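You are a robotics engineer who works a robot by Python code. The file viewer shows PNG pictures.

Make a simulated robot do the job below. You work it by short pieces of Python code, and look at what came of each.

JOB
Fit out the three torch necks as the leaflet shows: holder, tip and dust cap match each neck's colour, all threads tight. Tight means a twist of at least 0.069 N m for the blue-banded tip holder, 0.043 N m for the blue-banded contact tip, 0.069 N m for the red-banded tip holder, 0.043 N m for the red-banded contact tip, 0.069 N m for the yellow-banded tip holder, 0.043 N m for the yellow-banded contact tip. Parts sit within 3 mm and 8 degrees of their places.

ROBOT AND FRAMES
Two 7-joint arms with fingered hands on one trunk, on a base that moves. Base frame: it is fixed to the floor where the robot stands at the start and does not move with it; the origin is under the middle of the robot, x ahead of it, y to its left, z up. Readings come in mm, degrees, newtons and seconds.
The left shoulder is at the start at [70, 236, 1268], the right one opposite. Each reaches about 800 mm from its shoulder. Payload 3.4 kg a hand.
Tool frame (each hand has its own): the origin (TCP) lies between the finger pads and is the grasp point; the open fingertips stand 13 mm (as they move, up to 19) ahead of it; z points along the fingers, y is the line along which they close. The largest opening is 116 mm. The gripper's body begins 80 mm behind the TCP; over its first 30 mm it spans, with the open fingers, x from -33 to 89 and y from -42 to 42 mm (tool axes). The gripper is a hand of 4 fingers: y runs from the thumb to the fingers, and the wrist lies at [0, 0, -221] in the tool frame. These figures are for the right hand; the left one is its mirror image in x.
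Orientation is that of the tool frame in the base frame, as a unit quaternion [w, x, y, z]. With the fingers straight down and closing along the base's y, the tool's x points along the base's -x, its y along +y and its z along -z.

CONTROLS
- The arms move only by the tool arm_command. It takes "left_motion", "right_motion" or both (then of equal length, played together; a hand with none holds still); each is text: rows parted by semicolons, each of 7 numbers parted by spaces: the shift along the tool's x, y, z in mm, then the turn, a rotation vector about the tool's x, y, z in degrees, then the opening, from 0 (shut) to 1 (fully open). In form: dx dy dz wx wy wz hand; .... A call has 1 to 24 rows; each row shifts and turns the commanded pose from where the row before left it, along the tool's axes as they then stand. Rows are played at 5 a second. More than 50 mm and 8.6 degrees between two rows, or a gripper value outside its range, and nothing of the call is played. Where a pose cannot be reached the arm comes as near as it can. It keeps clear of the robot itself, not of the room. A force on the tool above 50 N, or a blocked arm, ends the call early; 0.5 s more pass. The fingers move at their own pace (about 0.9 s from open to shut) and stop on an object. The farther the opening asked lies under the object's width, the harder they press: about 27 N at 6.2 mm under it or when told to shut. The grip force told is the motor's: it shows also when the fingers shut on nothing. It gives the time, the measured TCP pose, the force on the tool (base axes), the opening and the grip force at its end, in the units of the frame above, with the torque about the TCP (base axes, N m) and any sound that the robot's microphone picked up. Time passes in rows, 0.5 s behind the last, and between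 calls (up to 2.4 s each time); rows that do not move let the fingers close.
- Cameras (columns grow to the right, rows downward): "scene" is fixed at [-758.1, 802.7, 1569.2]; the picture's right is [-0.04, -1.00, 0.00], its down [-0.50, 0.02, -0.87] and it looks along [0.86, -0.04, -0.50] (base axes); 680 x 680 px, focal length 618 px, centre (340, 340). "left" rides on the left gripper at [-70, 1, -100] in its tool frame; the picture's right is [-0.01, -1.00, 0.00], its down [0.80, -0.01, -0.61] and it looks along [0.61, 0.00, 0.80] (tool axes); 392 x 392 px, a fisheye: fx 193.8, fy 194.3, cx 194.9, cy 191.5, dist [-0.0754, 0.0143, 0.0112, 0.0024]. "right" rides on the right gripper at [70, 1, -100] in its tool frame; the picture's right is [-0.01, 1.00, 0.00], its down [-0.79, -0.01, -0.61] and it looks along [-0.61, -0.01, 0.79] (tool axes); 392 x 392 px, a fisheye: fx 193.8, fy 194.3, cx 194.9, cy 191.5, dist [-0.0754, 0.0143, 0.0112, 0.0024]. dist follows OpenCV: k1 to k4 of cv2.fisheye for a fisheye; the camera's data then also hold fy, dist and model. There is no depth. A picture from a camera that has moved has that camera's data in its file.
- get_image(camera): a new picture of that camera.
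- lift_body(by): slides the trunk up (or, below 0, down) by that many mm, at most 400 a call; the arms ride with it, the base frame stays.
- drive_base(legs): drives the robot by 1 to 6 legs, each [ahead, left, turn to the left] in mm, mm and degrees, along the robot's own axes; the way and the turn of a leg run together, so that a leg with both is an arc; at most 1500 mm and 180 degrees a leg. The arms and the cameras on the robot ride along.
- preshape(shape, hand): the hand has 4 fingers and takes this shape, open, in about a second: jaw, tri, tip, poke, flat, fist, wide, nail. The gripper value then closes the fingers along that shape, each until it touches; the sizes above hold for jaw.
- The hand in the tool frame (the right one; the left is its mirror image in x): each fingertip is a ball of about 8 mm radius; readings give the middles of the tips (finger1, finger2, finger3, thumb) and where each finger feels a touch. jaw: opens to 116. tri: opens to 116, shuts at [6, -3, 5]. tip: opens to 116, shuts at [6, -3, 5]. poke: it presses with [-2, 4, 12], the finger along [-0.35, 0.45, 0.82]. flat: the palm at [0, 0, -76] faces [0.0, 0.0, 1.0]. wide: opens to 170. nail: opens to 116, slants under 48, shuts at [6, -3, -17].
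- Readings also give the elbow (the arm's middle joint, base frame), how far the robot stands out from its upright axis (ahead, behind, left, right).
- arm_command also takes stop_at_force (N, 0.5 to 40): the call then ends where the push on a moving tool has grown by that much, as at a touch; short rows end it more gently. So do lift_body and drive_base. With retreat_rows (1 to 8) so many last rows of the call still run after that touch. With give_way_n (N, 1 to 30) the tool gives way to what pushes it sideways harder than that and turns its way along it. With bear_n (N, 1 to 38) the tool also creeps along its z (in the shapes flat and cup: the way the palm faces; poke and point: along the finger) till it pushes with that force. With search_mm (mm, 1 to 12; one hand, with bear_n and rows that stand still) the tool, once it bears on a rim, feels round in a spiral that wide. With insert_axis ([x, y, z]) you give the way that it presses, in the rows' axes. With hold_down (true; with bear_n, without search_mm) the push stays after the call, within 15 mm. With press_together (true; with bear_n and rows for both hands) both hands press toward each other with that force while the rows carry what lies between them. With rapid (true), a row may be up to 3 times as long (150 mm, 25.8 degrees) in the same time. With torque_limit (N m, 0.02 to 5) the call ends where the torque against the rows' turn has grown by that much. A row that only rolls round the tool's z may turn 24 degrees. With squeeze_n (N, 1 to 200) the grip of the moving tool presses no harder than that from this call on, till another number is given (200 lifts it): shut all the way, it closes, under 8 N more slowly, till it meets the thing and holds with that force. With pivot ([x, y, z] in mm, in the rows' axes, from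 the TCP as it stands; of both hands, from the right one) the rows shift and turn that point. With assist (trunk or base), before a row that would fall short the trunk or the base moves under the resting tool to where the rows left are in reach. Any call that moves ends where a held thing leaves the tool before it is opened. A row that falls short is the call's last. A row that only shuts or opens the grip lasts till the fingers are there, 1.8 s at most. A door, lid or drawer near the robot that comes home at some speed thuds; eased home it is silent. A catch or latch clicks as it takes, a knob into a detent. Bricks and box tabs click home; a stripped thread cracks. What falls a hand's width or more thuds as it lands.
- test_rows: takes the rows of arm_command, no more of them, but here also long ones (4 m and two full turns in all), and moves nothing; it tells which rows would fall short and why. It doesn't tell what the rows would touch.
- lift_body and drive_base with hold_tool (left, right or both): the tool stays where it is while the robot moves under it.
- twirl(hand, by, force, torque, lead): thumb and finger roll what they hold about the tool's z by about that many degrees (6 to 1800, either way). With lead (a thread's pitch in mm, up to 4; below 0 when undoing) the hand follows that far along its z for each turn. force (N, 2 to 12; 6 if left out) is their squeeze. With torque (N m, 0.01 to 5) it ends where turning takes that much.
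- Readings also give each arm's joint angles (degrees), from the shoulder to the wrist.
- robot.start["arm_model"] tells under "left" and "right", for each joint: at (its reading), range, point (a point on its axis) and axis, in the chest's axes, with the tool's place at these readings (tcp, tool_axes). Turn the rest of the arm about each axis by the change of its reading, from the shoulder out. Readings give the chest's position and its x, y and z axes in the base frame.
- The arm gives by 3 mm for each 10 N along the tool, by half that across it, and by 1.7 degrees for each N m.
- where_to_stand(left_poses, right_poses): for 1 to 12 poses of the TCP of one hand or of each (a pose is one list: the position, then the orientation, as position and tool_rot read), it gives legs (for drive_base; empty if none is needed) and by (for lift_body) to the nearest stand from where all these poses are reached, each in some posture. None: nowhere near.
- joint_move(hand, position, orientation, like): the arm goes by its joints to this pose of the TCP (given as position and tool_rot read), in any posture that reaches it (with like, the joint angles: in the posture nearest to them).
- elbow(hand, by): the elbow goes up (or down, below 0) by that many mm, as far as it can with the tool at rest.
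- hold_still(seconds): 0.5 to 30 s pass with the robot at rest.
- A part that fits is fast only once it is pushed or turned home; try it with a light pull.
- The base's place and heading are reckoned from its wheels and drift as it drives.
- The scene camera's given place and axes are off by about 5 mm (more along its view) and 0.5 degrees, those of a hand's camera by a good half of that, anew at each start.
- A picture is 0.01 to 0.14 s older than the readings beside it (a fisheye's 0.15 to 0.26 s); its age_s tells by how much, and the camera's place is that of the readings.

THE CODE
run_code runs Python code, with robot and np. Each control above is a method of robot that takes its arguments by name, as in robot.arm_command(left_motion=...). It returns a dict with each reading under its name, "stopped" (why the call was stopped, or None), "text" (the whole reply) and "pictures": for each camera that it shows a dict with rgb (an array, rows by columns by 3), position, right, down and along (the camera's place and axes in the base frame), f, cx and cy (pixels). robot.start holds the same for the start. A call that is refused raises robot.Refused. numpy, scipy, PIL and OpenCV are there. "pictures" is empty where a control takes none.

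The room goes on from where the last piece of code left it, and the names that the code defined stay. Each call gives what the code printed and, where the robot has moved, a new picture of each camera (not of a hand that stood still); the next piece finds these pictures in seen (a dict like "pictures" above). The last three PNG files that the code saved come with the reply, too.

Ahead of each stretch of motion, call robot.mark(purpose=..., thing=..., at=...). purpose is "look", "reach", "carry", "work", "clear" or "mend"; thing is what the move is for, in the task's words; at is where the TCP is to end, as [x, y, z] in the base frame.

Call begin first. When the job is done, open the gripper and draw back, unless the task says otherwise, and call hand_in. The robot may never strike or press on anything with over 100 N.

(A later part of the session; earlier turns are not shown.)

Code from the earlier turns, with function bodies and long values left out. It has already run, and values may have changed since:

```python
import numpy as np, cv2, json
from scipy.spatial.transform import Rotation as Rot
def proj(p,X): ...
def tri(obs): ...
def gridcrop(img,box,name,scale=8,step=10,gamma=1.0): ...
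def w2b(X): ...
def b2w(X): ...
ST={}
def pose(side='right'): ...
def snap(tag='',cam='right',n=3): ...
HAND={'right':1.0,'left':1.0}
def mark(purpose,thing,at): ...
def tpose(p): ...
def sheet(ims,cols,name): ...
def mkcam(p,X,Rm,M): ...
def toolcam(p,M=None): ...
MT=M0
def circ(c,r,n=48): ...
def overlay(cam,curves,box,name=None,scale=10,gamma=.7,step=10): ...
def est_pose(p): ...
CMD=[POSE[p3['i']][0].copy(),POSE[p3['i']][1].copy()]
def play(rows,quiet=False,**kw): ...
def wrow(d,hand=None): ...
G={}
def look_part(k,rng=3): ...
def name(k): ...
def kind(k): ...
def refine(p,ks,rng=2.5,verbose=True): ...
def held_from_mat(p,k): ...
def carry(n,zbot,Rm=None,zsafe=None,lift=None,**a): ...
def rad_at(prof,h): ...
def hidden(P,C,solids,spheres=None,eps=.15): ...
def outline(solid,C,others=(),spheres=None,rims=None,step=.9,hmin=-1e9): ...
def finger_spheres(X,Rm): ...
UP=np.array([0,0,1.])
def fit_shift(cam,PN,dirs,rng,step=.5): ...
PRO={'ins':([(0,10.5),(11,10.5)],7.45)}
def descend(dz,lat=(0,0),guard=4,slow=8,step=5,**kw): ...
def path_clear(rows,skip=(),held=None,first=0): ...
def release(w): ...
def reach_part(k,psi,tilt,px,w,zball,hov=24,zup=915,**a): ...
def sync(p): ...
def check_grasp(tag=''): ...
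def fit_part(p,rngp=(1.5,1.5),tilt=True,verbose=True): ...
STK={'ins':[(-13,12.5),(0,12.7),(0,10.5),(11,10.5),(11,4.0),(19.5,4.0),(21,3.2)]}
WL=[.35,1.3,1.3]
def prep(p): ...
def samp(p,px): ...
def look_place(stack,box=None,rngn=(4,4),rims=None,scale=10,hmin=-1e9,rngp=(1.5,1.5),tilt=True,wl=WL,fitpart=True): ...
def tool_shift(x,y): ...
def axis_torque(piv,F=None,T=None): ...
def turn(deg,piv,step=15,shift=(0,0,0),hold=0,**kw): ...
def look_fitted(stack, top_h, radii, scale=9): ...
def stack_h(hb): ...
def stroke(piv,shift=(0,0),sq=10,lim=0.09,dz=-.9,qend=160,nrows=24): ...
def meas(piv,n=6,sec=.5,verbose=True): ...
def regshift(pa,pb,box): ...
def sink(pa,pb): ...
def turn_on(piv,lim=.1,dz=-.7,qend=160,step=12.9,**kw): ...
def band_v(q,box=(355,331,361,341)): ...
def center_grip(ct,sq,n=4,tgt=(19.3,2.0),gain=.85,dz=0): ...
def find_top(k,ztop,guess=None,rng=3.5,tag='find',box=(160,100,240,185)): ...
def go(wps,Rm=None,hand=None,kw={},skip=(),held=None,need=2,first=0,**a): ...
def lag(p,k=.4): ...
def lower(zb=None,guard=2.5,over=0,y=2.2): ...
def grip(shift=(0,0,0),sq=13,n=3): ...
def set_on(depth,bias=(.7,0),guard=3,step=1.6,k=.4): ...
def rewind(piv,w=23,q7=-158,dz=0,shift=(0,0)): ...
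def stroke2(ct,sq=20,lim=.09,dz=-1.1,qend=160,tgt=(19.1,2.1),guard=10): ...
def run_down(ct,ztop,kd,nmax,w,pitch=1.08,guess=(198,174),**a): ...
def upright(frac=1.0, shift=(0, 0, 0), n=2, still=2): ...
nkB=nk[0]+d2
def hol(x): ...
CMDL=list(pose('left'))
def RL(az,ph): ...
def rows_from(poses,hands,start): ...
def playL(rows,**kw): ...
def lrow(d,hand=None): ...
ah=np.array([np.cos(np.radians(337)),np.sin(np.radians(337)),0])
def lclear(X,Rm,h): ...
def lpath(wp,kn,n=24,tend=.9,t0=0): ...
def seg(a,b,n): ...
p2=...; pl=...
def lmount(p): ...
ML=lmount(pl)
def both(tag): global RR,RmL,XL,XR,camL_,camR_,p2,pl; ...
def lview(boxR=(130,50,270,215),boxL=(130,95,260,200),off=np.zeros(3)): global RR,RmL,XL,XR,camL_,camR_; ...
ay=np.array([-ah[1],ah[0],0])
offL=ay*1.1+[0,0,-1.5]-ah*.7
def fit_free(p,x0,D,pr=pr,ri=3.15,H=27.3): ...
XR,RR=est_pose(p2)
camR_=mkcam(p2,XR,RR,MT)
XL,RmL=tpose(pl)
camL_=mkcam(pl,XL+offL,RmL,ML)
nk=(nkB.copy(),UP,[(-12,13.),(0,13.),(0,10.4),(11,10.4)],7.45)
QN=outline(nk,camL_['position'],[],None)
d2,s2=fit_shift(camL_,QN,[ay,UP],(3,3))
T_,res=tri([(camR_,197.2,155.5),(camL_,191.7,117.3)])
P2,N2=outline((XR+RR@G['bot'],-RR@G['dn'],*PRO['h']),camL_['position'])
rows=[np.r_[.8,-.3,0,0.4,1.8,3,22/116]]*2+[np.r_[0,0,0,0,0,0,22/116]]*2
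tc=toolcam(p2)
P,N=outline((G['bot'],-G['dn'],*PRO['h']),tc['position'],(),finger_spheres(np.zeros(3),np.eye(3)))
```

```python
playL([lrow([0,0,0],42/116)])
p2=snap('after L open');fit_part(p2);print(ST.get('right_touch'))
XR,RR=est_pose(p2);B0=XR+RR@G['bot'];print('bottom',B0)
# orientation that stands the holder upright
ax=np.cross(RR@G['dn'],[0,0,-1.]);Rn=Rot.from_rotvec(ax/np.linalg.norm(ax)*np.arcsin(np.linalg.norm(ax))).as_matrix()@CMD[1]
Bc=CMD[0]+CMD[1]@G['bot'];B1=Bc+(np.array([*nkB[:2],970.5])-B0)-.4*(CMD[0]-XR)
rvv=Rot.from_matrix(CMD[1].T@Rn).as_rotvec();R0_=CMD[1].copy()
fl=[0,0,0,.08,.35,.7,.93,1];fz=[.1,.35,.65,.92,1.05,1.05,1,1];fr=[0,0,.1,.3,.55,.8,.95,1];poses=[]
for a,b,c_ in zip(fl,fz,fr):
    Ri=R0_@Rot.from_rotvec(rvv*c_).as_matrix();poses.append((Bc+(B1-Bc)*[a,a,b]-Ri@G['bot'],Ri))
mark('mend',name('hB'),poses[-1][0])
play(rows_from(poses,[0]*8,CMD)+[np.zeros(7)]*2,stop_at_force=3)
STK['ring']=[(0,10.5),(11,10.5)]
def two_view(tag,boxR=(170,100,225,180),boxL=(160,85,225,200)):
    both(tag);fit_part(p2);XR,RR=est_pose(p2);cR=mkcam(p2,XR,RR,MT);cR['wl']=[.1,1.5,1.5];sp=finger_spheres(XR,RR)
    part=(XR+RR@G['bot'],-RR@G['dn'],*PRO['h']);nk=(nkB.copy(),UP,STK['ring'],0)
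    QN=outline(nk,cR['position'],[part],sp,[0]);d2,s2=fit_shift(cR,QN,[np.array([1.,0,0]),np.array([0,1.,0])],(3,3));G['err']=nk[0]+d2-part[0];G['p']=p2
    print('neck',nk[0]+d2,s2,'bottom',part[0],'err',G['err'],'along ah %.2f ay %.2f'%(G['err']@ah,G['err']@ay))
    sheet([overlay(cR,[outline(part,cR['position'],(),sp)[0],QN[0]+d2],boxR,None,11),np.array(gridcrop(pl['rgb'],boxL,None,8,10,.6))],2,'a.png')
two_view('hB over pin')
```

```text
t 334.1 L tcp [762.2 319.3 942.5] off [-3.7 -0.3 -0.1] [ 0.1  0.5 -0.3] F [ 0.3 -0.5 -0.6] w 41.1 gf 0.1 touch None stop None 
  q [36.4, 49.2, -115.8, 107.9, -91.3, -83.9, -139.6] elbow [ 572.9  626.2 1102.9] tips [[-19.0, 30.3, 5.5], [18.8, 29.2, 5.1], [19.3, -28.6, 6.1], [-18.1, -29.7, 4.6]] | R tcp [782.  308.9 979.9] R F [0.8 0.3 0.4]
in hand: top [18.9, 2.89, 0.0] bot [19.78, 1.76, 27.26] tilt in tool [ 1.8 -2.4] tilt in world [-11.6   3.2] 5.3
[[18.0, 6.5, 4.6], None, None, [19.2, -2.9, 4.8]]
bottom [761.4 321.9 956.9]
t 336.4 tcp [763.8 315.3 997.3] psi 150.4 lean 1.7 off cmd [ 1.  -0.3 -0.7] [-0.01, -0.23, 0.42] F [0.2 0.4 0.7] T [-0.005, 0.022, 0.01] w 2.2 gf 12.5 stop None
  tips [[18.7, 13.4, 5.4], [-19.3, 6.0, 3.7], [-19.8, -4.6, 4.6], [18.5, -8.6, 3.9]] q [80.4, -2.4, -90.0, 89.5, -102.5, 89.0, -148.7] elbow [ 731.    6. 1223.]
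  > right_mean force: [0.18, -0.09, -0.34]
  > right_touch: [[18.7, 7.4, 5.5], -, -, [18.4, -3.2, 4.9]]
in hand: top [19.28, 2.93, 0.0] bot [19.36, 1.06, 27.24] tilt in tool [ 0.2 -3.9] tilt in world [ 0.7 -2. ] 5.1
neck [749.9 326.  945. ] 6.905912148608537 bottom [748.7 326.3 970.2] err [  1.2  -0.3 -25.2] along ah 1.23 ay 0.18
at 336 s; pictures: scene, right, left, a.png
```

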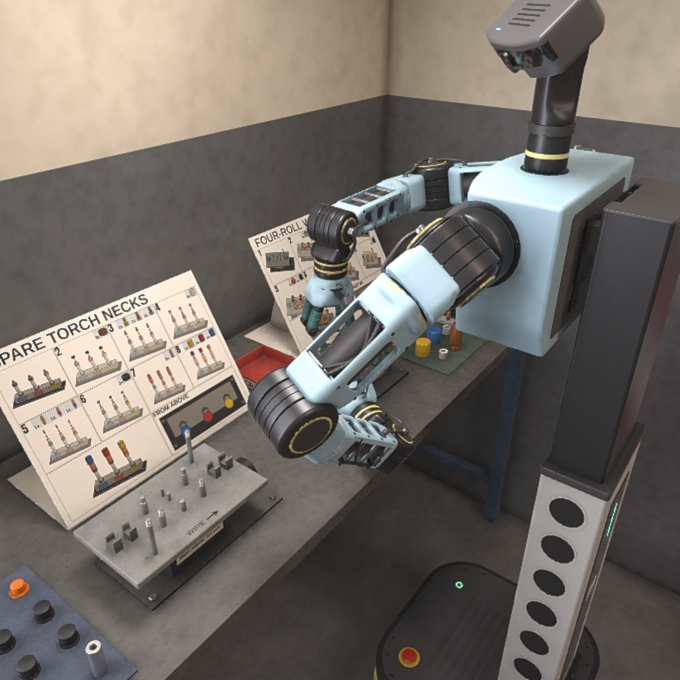

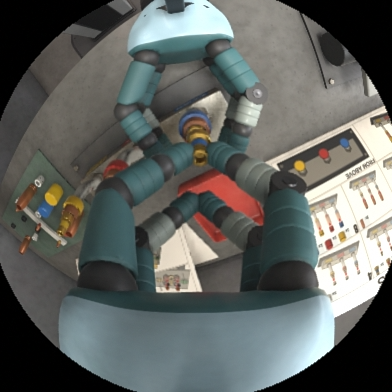

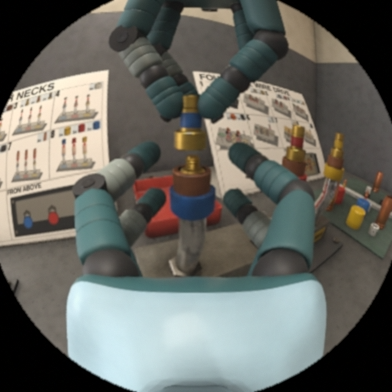

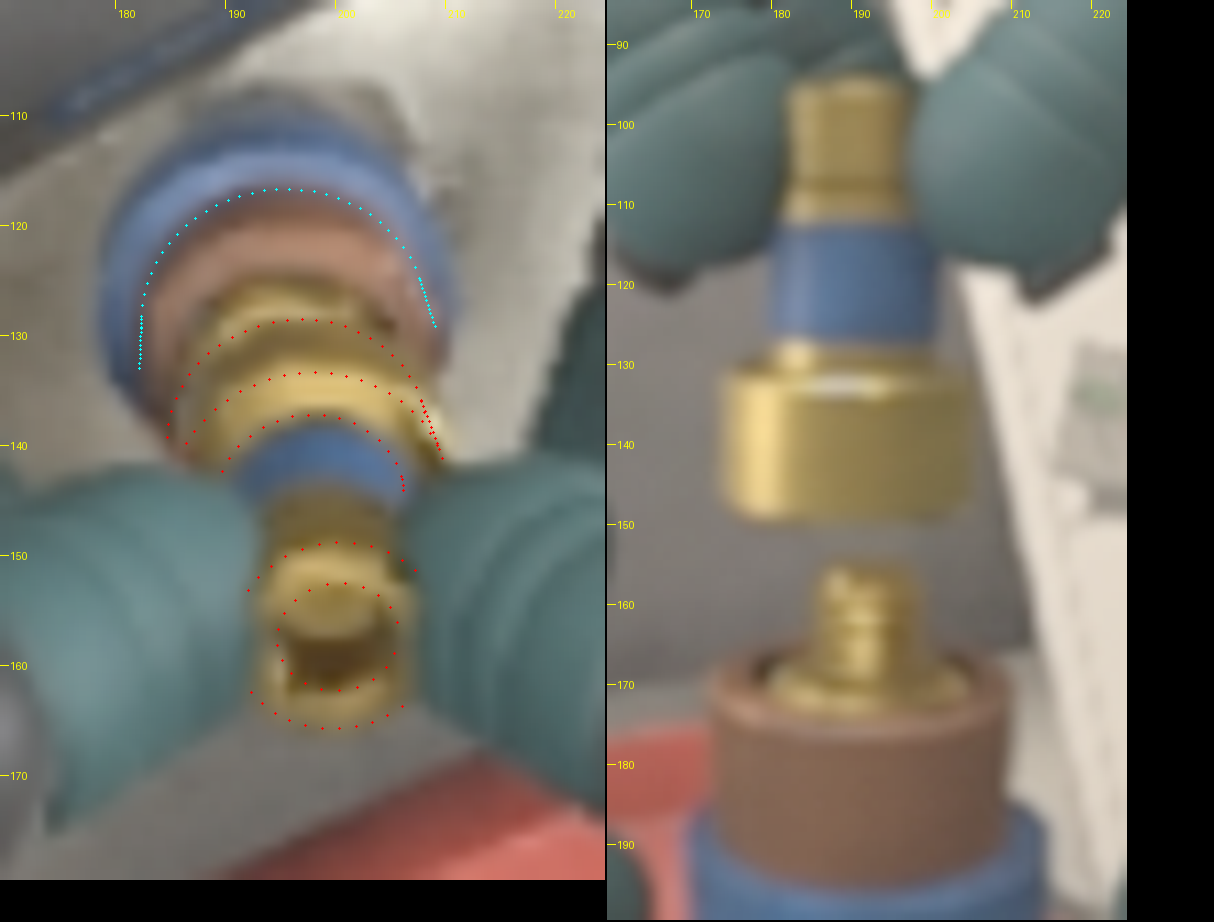

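```python
e=ah*.8-ay*1.1+lag(G['p'],.3)*[1,1,0];mark('carry',name('hB'),CMD[0]+e-[0,0,8])
r=play([wrow(e*.7+[0,0,-.5]),wrow(e*.3+[0,0,-.7])]+[wrow([0,0,-1.2])]*8,stop_at_force=2.5)
two_view('hB on pin')
```

```text
lag [ 0.9 -0.4 -0.1]
  (cmd was [764.  313.8 987.1] )
t 338.6 tcp [763.7 315.1 990.9] psi 150.4 lean 1.6 off cmd [0. 0. 0.] [-0.03, -0.07, 0.42] F [-0.1  2.4 -0.1] T [0.001, 0.014, -0.01] w 2.7 gf 12.9 stop stopped in row 8 (right hand): the force on the tool changed by as much as was asked; the commanded pose now lies on the row's line, as far along as the tool got
  tips [[18.7, 13.4, 5.4], [-19.3, 6.0, 3.7], [-19.8, -4.6, 4.6], [18.5, -8.6, 3.9]] q [79.9, -2.0, -90.7, 89.6, -102.9, 88.2, -148.8] elbow [ 731.    4. 1220.]
  > right_touch: [[18.6, 8.1, 4.6], -, -, [18.7, -3.0, 5.9]]
  > stopped in row 8 (right hand): the force on the tool changed by as much as was asked; the commanded pose now lies on the row's line, as far along as the tool got
in hand: top [19.5, 3.15, 0.0] bot [20.75, 1.66, 27.23] tilt in tool [ 2.6 -3.1] tilt in world [-1.2 -0.1] 5.3
neck [748.4 326.5 945. ] 6.858872710186047 bottom [746.8 326.8 963.8] err [  1.6  -0.3 -18.8] along ah 1.63 ay 0.38
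at 339 s; pictures: scene, right, a.png
```

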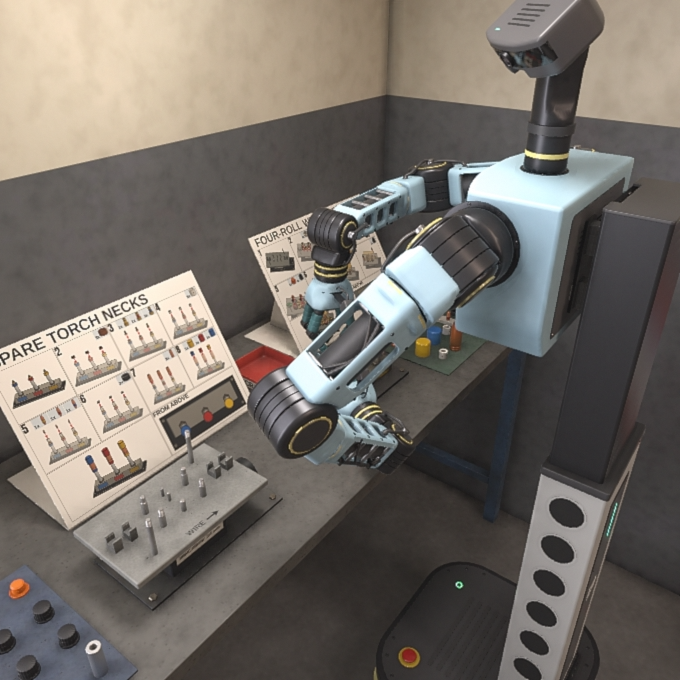

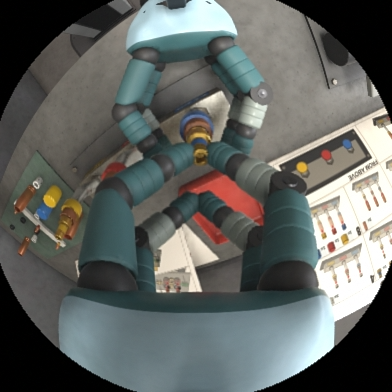

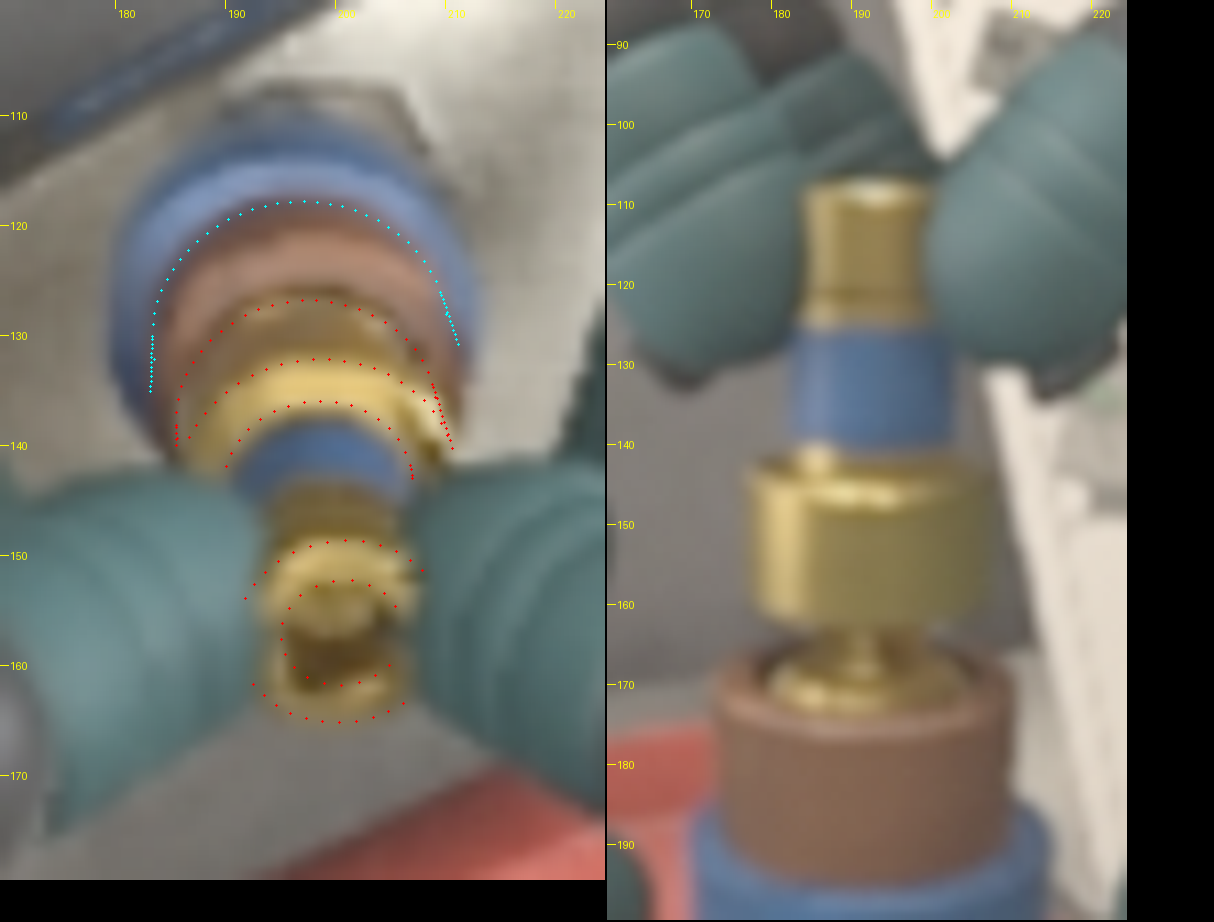

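```python
robot.mark(purpose='clear',thing='blue-banded tip holder',at=[float(x) for x in b2w(CMDL[0]-ah*85)])
w=np.array([.4,.9,1.4,1.6,1.4,.9,.4]);w/=w.sum()
playL([lrow((-ah*85)*a) for a in w])
G['n']='B';G['bot']=G['bot']+G['dn']*2
mark('work',name('hB'),CMD[0])
XR,RR=pose();dn_t=RR.T@[0,0,-1.];print('down in tool',dn_t)
def turn_ax(deg,piv,ax,step=8.4,**kw):
    n=int(np.ceil(abs(deg)/step));r=play([np.r_[0,0,0,np.array(ax)*deg/n,HAND['right']]]*n,pivot=[float(x) for x in piv],**kw);X,Rm=pose()
    print('  axis at',X+Rm@piv,'part bottom z %.1f'%(X+Rm@G['bot'])[2],'torque about axis %.3f'%axis_torque(piv),'F tool',Rm.T@w2b(ST['right_force']));return r
PIV=np.array([19.5,2.4,15.])
r=turn_ax(155,PIV,dn_t,bear_n=3,squeeze_n=12)
both('hB turn1');sheet([np.array(gridcrop(p2['rgb'],(160,100,235,180),None,10,10,.6)),np.array(gridcrop(pl['rgb'],(160,90,225,170),None,10,10,.6))],2,'a.png')
```

```text
t 340.5 L tcp [686.2 351.9 943.9] off [-1.5 -0.9  1.3] [ 0.1  0.4 -0.3] F [-0.3  0.   0.4] w 41.3 gf 0.1 touch None stop None 
  q [29.2, 55.3, -120.6, 111.6, -101.2, -91.3, -140.8] elbow [ 538.1  645.6 1106.8] tips [[-19.0, 30.3, 5.5], [18.8, 29.2, 5.1], [19.3, -28.6, 6.1], [-18.1, -29.7, 4.6]] | R tcp [763.7 315.1 991. ] R F [ 0.1  2.8 -1.7]
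down in tool [ 0. -0.  1.]
  (cmd was [730. 332. 991.] )
t 344.9 tcp [730.6 329.8 989.6] psi 355.5 lean 1.6 off cmd [0. 0. 0.] [-0.11, -0.38, 0.5] F [ 2.4 -0.1  2.8] T [0.024, -0.045, 0.03] w 2.0 gf 12.2 stop None
  tips [[18.8, 11.7, 4.2], [-19.3, 6.0, 3.7], [-19.8, -4.6, 4.6], [18.8, -8.0, 3.8]] q [71.1, -8.6, -84.0, 85.3, -107.8, 99.2, 6.1] elbow [ 715.   31. 1185.]
  > right_touch: [[17.5, 7.3, 5.7], -, -, [18.9, -2.8, 4.6]]
  axis at [749.3 325.2 974.2] part bottom z 959.9 torque about axis 0.021 F tool [ 2.3  0.  -2.9]
at 345 s; pictures: scene, right, left, a.png
```

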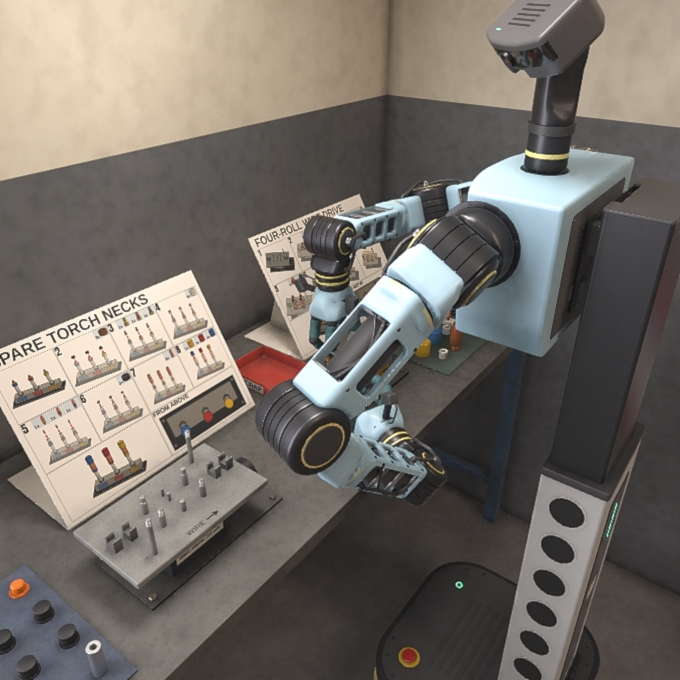

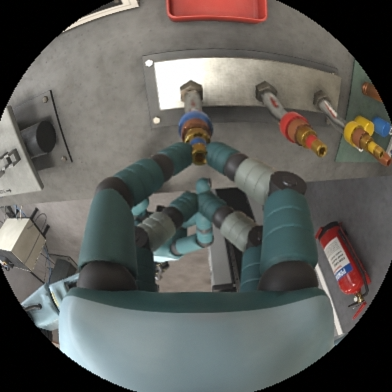

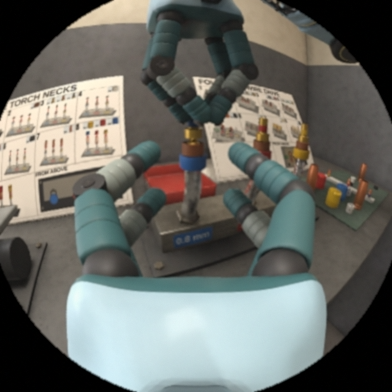

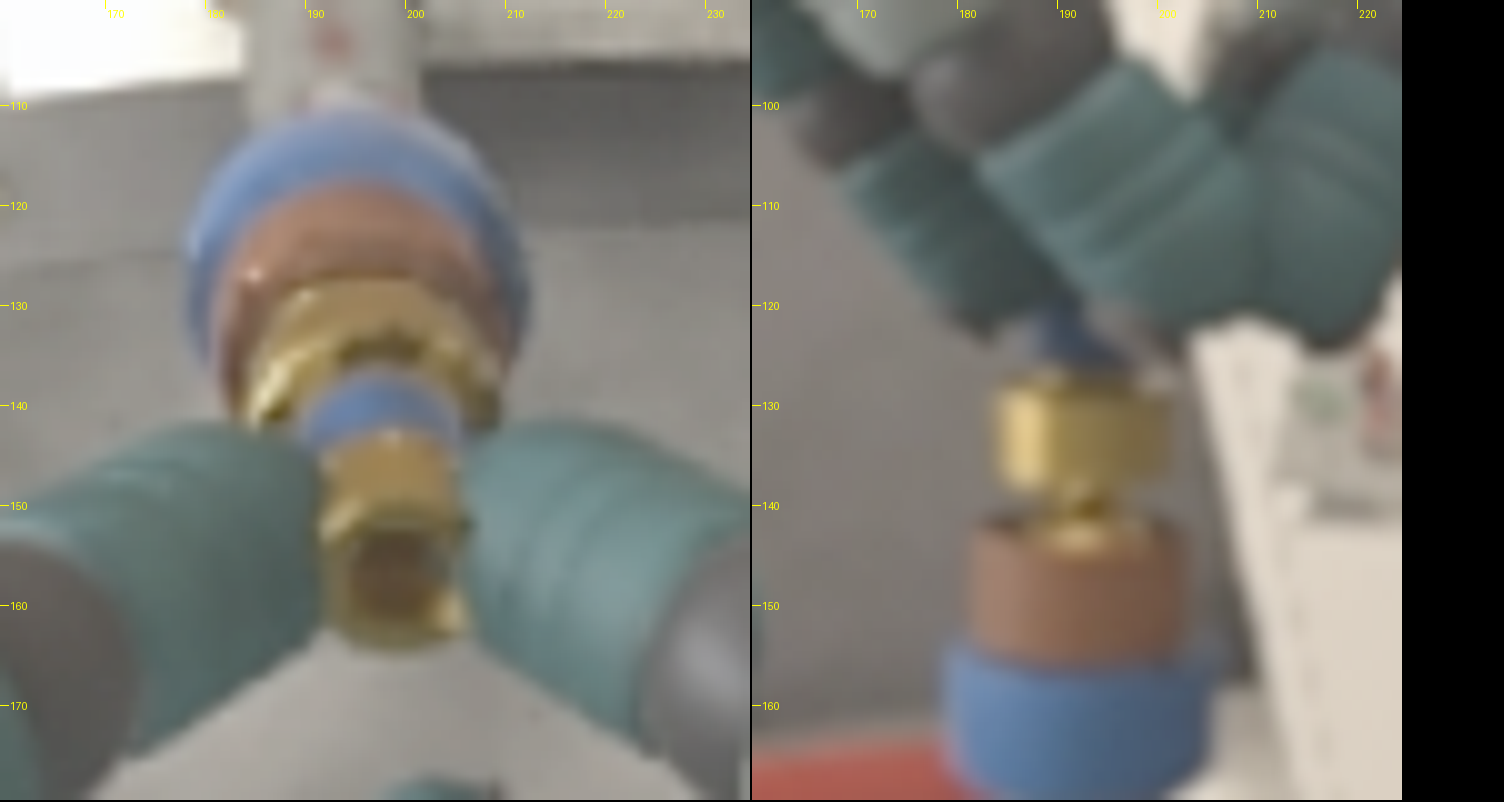

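```python
PIV=np.array([19.3,2.0,15.])
r=turn_ax(152,PIV,dn_t,bear_n=3,squeeze_n=12)
def rewind_level(piv,w,q7,ztcp,shift=(0,0,0)):
    deg=q7-ST['right_joint angles'][6];play([wrow([0,0,0],w/116)],quiet=True)
    A0=CMD[0]+CMD[1]@piv;R0_=CMD[1].copy();lv=Rot.from_rotvec(np.cross(R0_[:,2],[0,0,-1.])).as_rotvec()
    n=int(np.ceil(abs(deg)/19))+1;wt=np.ones(n);wt[[0,-1]]=.5;s=np.cumsum(wt)/wt.sum();poses=[]
    A1=np.array([A0[0],A0[1],ztcp-piv[2]])+shift
    for a in s:
        Ri=Rot.from_rotvec([0,0,-np.radians(deg*a)]).as_matrix()@Rot.from_rotvec(lv*a).as_matrix()@R0_;poses.append((A0+(A1-A0)*a-Ri@piv,Ri))
    rows=[];Xp,Rp_=CMD[0].copy(),CMD[1].copy()
    for X,Ri in poses:
        rows.append(np.r_[Rp_.T@((X+Ri@piv)-(Xp+Rp_@piv)),np.degrees(Rot.from_matrix(Rp_.T@Ri).as_rotvec()),w/116]);Xp,Rp_=X,Ri
    play(rows+[np.r_[0,0,0,0,0,0,w/116]]*2,pivot=[float(x) for x in piv],rapid=True)
if not r['stopped']:
    rewind_level(PIV,27,-156,971.3)
    ct=find_top('h',986.8,(198,170),rng=4,box=(160,110,240,195))
    pl=snap('L view','left',3);gridcrop(pl['rgb'],(150,90,235,180),'b.png',8,10,.6)
```

```text
(cmd was [767.5 330.4 989.5] )
t 349.3 tcp [766.5 331.  989.2] psi 203.3 lean 1.7 off cmd [0. 0. 0.] [0.34, -0.06, 0.3] F [0.1 0.5 4.4] T [-0.057, 0.069, -0.02] w 2.0 gf 12.2 stop None
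  tips [[18.8, 11.7, 4.2], [-19.3, 6.0, 3.7], [-19.8, -4.6, 4.6], [17.7, -8.4, 4.0]] q [59.5, -7.7, -71.6, 84.2, -123.8, 103.2, 148.3] elbow [ 697.   28. 1141.]
  > right_touch: [[18.0, 7.3, 4.8], -, -, [18.9, -2.0, 4.8]]
  axis at [748.1 326.1 973.7] part bottom z 959.5 torque about axis -0.012 F tool [-0.4  0.6 -4.4]
t 355.2 tcp [763.3 314.3 970.5] psi 147.7 lean 0.0 off cmd [ 0.1  0.3 -0.8] [0.09, -0.07, 0.45] F [-0.6 -0.6  0. ] T [-0.023, -0.019, 0.04] w 26.7 gf 0.1 stop None
  tips [[19.2, 20.8, 4.7], [-18.8, 22.5, 4.6], [-18.2, -21.1, 5.5], [18.4, -20.4, 4.7]] q [82.3, -3.7, -95.8, 85.4, -97.5, 83.9, -148.2] elbow [ 728.   11. 1228.]
  > right_mean force: [-0.3, 0.79, -0.07]
top [750.1 325.3 986.8] in tool [17.43, 2.84, -15.71] 5.1
at 355 s; pictures: scene, right, a.png, b.png
```

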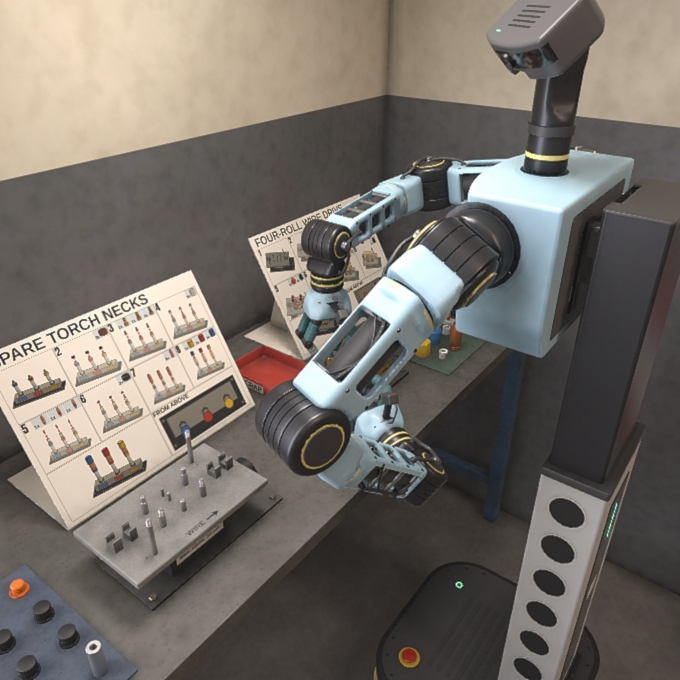

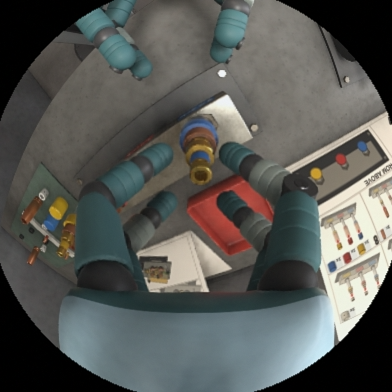

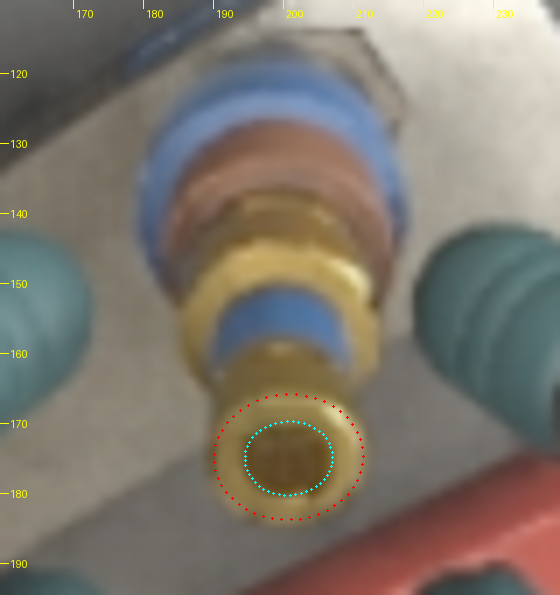

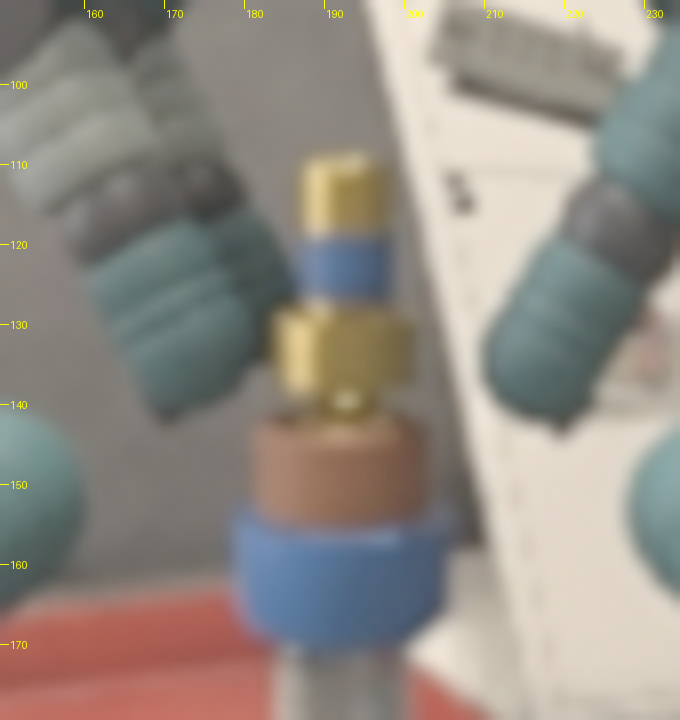

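```python
G['nstroke']=1
r,zt=run_down(ct,986.8,'h',2,27,sq=20,qend=155)
pl=snap('L view','left',3);gridcrop(pl['rgb'],(150,90,235,180),'b.png',8,10,.6);print(zt)
```

```text
gripped: gf 14.4 touch [[18.7, 9.8, 4.0], None, None, [19.0, -5.5, 3.9]] F tool [-1.5 -1.4  0.2]
t 362.9 tcp [769.  332.2 970.4] psi 204.0 lean 0.1 off cmd [1.1 0.8 0.2] [0.36, 0.03, 0.03] F [-2.3  0.9  0.6] T [0.035, -0.01, -0.01] w 6.4 gf 19.9 stop None
  tips [[19.4, 16.1, 4.6], [-18.5, 6.4, 4.1], [-18.9, -4.0, 4.1], [18.7, -10.6, 4.2]] q [61.4, -8.9, -75.6, 79.9, -121.8, 101.2, 147.6] elbow [ 697.   37. 1142.]
  > right_touch: [[19.5, 10.9, 4.1], -, -, [18.9, -6.0, 3.8]]
  piv [18.8  2.2 10. ] axis at [750.9 326.7 960.4] torque about axis 0.018 F tool [ 1.7  1.7 -0.6]
== stroke 2 None
rewound: tcp [766.3 313.  970. ] off cmd [ 1.4 -1.4 -0.2] q7 -150.6 F [ 0.7  0.2 -0.3] None
top [750.2 325.4 985.7] in tool [19.88, 2.75, -14.88] 5.7
gripped: gf 20.3 touch [[19.5, 9.8, 3.8], None, None, [17.9, -6.8, 4.2]] F tool [ 0.2  0.2 -0. ]
t 375.8 tcp [768.1 332.  969.5] psi 204.2 lean 0.1 off cmd [ 0.7 -0.6  0.4] [0.22, -0.05, 0.18] F [-1.   0.6 -0.1] T [0.02, -0.009, -0.05] w 9.2 gf 20.1 stop None
  tips [[18.8, 15.5, 4.3], [-19.4, 4.1, 4.2], [-19.5, -6.3, 2.8], [19.7, -11.9, 2.3]] q [61.9, -8.9, -76.7, 79.8, -121.1, 100.4, 148.0] elbow [ 704.   39. 1147.]
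  > right_touch: [[19.2, 11.4, 3.7], -, -, [18.1, -6.9, 3.0]]
  piv [19.2  1.9 10. ] axis at [749.7 325.8 959.5] torque about axis -0.033 F tool [0.7 1.  0.1]
== stroke 3 None
rewound: tcp [766.6 313.6 970.8] off cmd [ 1.8 -1.6  1.7] q7 -151.6 F [-0.2  0.4  0.5] None
top [750.3 325.3 984.6] in tool [19.29, 2.02, -13.06] 5.4
984.6399999999999
at 381 s; pictures: scene, a.png, b.png
```

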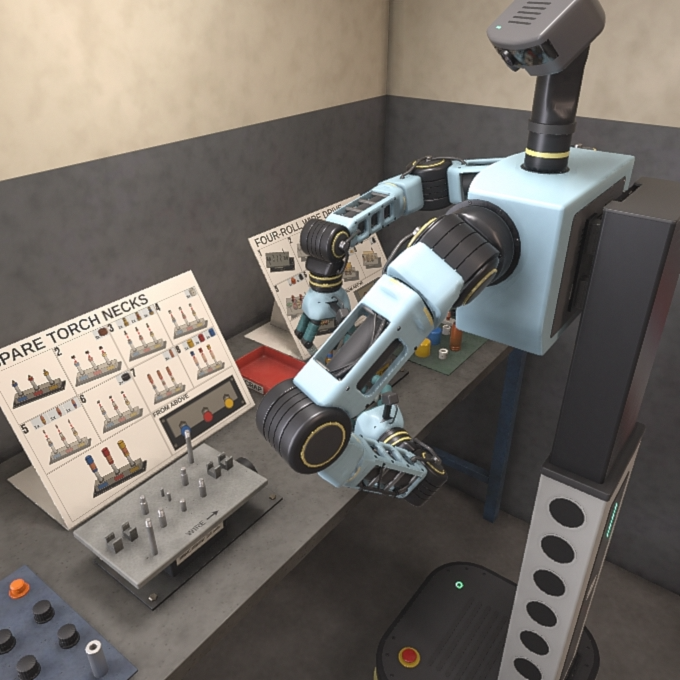

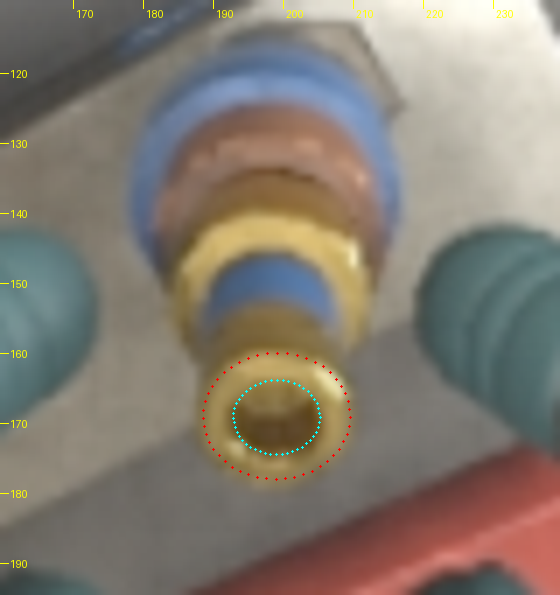

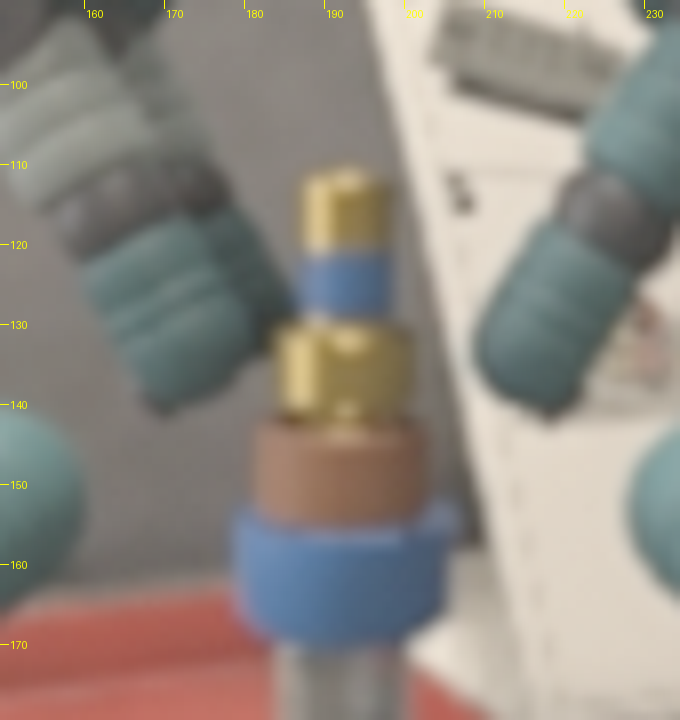

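```python
ct=G['ct'];CMD[0]=CMD[0]+[0,0,0]
play([wrow([0,0,-2.]),wrow([0,0,0])],quiet=True);ct=find_top('h',zt,(198,172),rng=4,box=(160,110,240,195));print(pose()[0])
r,zt=run_down(ct,zt,'h',1,27,sq=20,qend=158)
if not r['stopped']:
    r=stroke2(G['ct'],dz=-1.08,sq=20,qend=158)
pl=snap('L view','left',3);gridcrop(pl['rgb'],(150,90,235,180),'b.png',8,10,.6);print(zt)
```

```text
top [748.9 325.6 984.6] in tool [20.35, 2.17, -14.92] 5.4
[766.  313.1 969.7]
gripped: gf 20.1 touch [[19.5, 9.4, 4.0], None, None, [18.1, -5.9, 4.0]] F tool [-0.5 -2.4  0.1]
t 389.4 tcp [767.9 330.4 967.4] psi 201.1 lean 0.1 off cmd [ 0.9 -1.7  1.3] [0.36, 0.02, 0.26] F [-1.1 -2.8  0.5] T [0.011, -0.03, 0.09] w 5.7 gf 19.7 stop None
  tips [[19.0, 14.4, 3.8], [-19.2, 4.2, 4.7], [-19.3, -6.2, 4.4], [18.0, -10.6, 3.7]] q [61.3, -8.9, -76.2, 79.7, -121.9, 100.8, 150.5] elbow [ 696.   34. 1147.]
  > right_touch: [[19.1, 9.4, 3.9], -, -, [17.3, -6.1, 3.7]]
  piv [19.3  1.9 10. ] axis at [749.2 325.3 957.4] torque about axis 0.043 F tool [ 2.  -2.2 -0.5]
== stroke 4 None
rewound: tcp [765.1 315.  967.7] off cmd [ 1.2 -0.5  1.6] q7 -150.6 F [ 0.9 -0.3 -0.6] None
top [749.8 326.  983.6] in tool [18.6, 2.06, -15.04] 5.5
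gripped: gf 20.1 touch [[18.8, 9.4, 3.3], None, None, [18.3, -6.3, 2.8]] F tool [-0.   2.1  0.2]
t 402.3 tcp [767.9 331.5 967.8] psi 201.4 lean 0.2 off cmd [ 1.  -0.2  2.8] [0.33, -0.09, 0.38] F [-0.9 -0.9  0.1] T [0.032, -0.039, 0.05] w 9.4 gf 19.8 stop None
  tips [[18.8, 14.1, 3.3], [-18.7, 3.0, 3.5], [-18.6, -7.5, 4.4], [18.2, -12.5, 3.1]] q [61.4, -8.9, -76.5, 80.0, -121.7, 100.5, 150.5] elbow [ 698.   35. 1146.]
  > right_touch: [[18.9, 9.4, 3.5], -, -, [18.2, -6.8, 3.7]]
  piv [18.8  1.8 10. ] axis at [749.7 326.4 957.7] torque about axis 0.038 F tool [ 1.2 -0.5 -0.1]
983.5599999999998
at 402 s; pictures: scene, right, a.png, b.png
```

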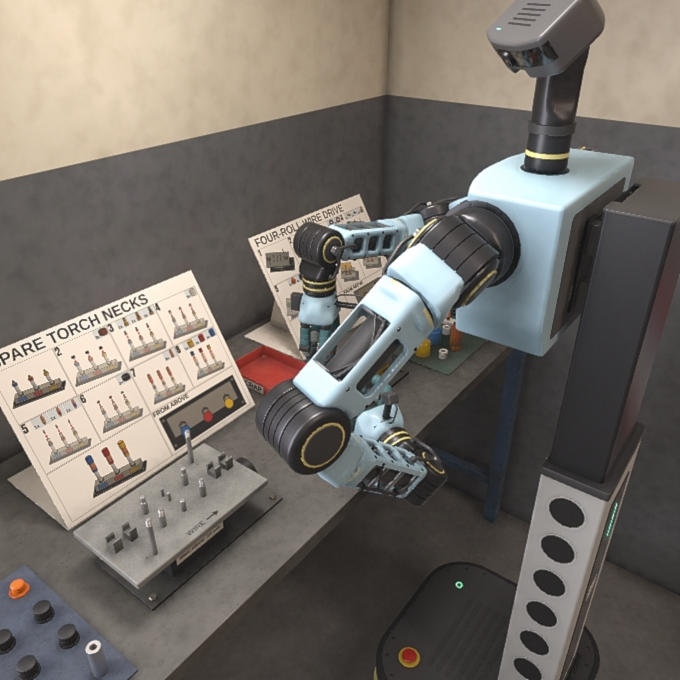

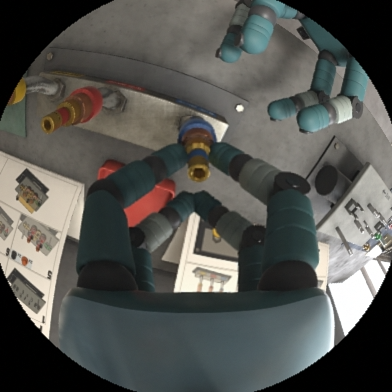

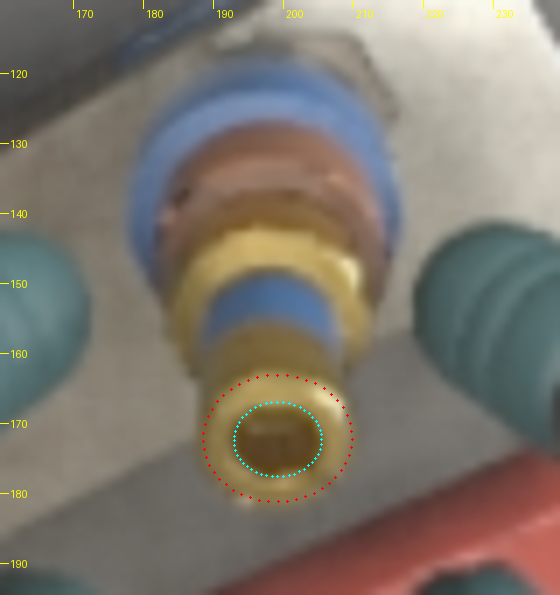

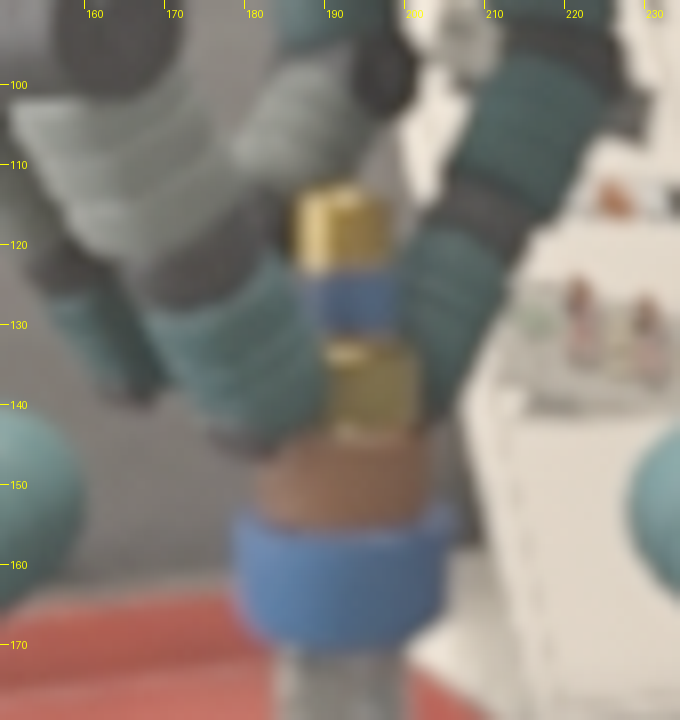

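```python
rewind(G['piv'],w=27,q7=-30,dz=1.2)
ct=find_top('h',983.,(198,172),rng=4,box=(160,110,240,195))
if abs(ct[0]-19.1)<2 and abs(ct[1]-2.1)<2:
    r=stroke2(ct,sq=30,lim=.10,dz=-.3,qend=120,guard=12)
```

```text
rewound: tcp [731.1 321.7 970.1] off cmd [0.6 0.3 3.9] q7 -17.4 F [-0.1  0.8  0.2] None
top [748.7 326.7 983. ] in tool [19.42, 2.68, -12.73] 5.6
gripped: gf 26.9 touch [[19.0, 11.0, 4.1], None, None, [17.6, -5.2, 4.3]] F tool [ 0.8 -1.4 -0.4]
  (cmd was [760.4 342.1 965.9] )
t 409.0 tcp [730.1 321.  974.9] psi 21.4 lean -0.5 off cmd [0. 0. 0.] [0.0, 0.0, 0.0] F [-0.3 -2.   7.4] T [0.024, -0.123, -0.02] w 6.3 gf 27.0 stop stopped in row 1 (right hand): the force on the tool changed by as much as was asked; the commanded pose now lies on the row's line, as far along as the tool got
  tips [[19.2, 10.4, 2.3], [-19.4, 3.2, 4.4], [-18.7, -6.2, 3.6], [17.5, -4.6, 1.8]] q [76.7, -4.2, -91.7, 90.7, -103.8, 89.1, -16.4] elbow [ 725.   14. 1205.]
  > right_touch: [[19.1, 9.1, 7.0], -, -, [18.3, -5.5, 8.3]]
  > stopped in row 1 (right hand): the force on the tool changed by as much as was asked; the commanded pose now lies on the row's line, as far along as the tool got
  piv [19.3  2.8 10. ] axis at [749.1 325.5 965.1] torque about axis 0.018 F tool [-0.9  1.8 -7.4]
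at 409 s; pictures: scene, right, a.png
```

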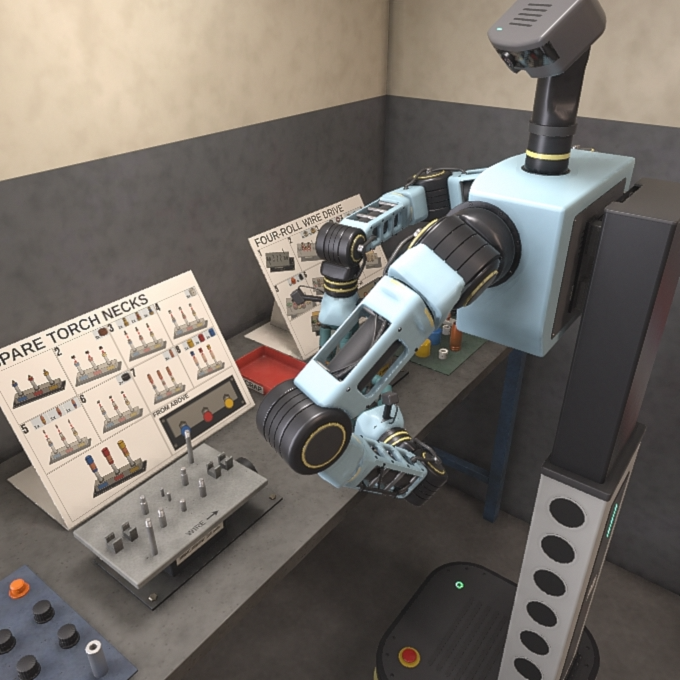

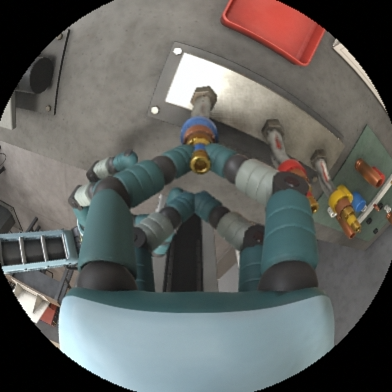

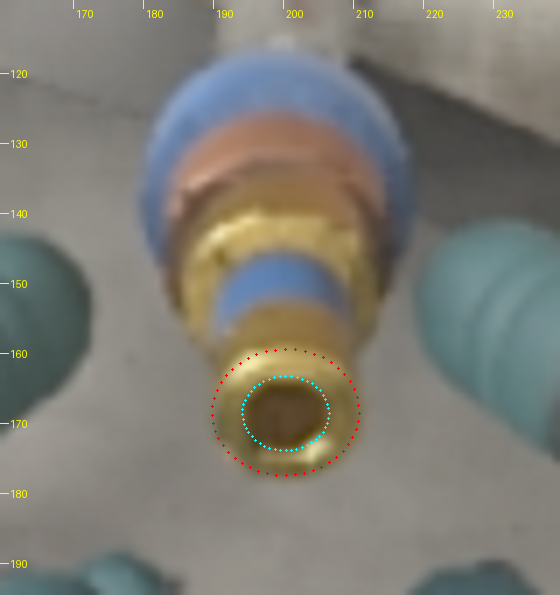

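```python
mark('mend',name('hB'),[730.5,321.5,966])
play([wrow([0,0,0],27/116),wrow([0,0,-2.2],27/116),wrow([0,0,-2.2],27/116),wrow([0,0,0],27/116),wrow([0,0,0],27/116)],stop_at_force=4)
CMD[0]=pose()[0]
ct=find_top('h',983.,(198,172),rng=4,box=(160,110,240,195))
pl=snap('L view','left',3);gridcrop(pl['rgb'],(150,90,235,180),'b.png',8,10,.6)
```

```text
t 411.6 tcp [731.4 321.2 964.2] psi 20.9 lean -0.1 off cmd [ 1.4  0.2 -6.3] [-0.24, 0.42, -0.51] F [-0.4  0.2  0. ] T [-0.01, -0.035, 0.04] w 26.1 gf 0.0 stop None
  tips [[18.8, 22.2, 5.8], [-19.3, 21.1, 4.7], [-19.0, -21.1, 4.9], [18.8, -20.7, 4.6]] q [76.1, -4.6, -92.4, 89.5, -104.0, 88.6, -16.5] elbow [ 721.   13. 1200.]
  > right_mean force: [-0.12, 0.26, -0.02]
top [748.8 326.  983. ] in tool [18.48, 2.78, -18.1] 5.1
at 412 s; pictures: scene, right, a.png, b.png
```

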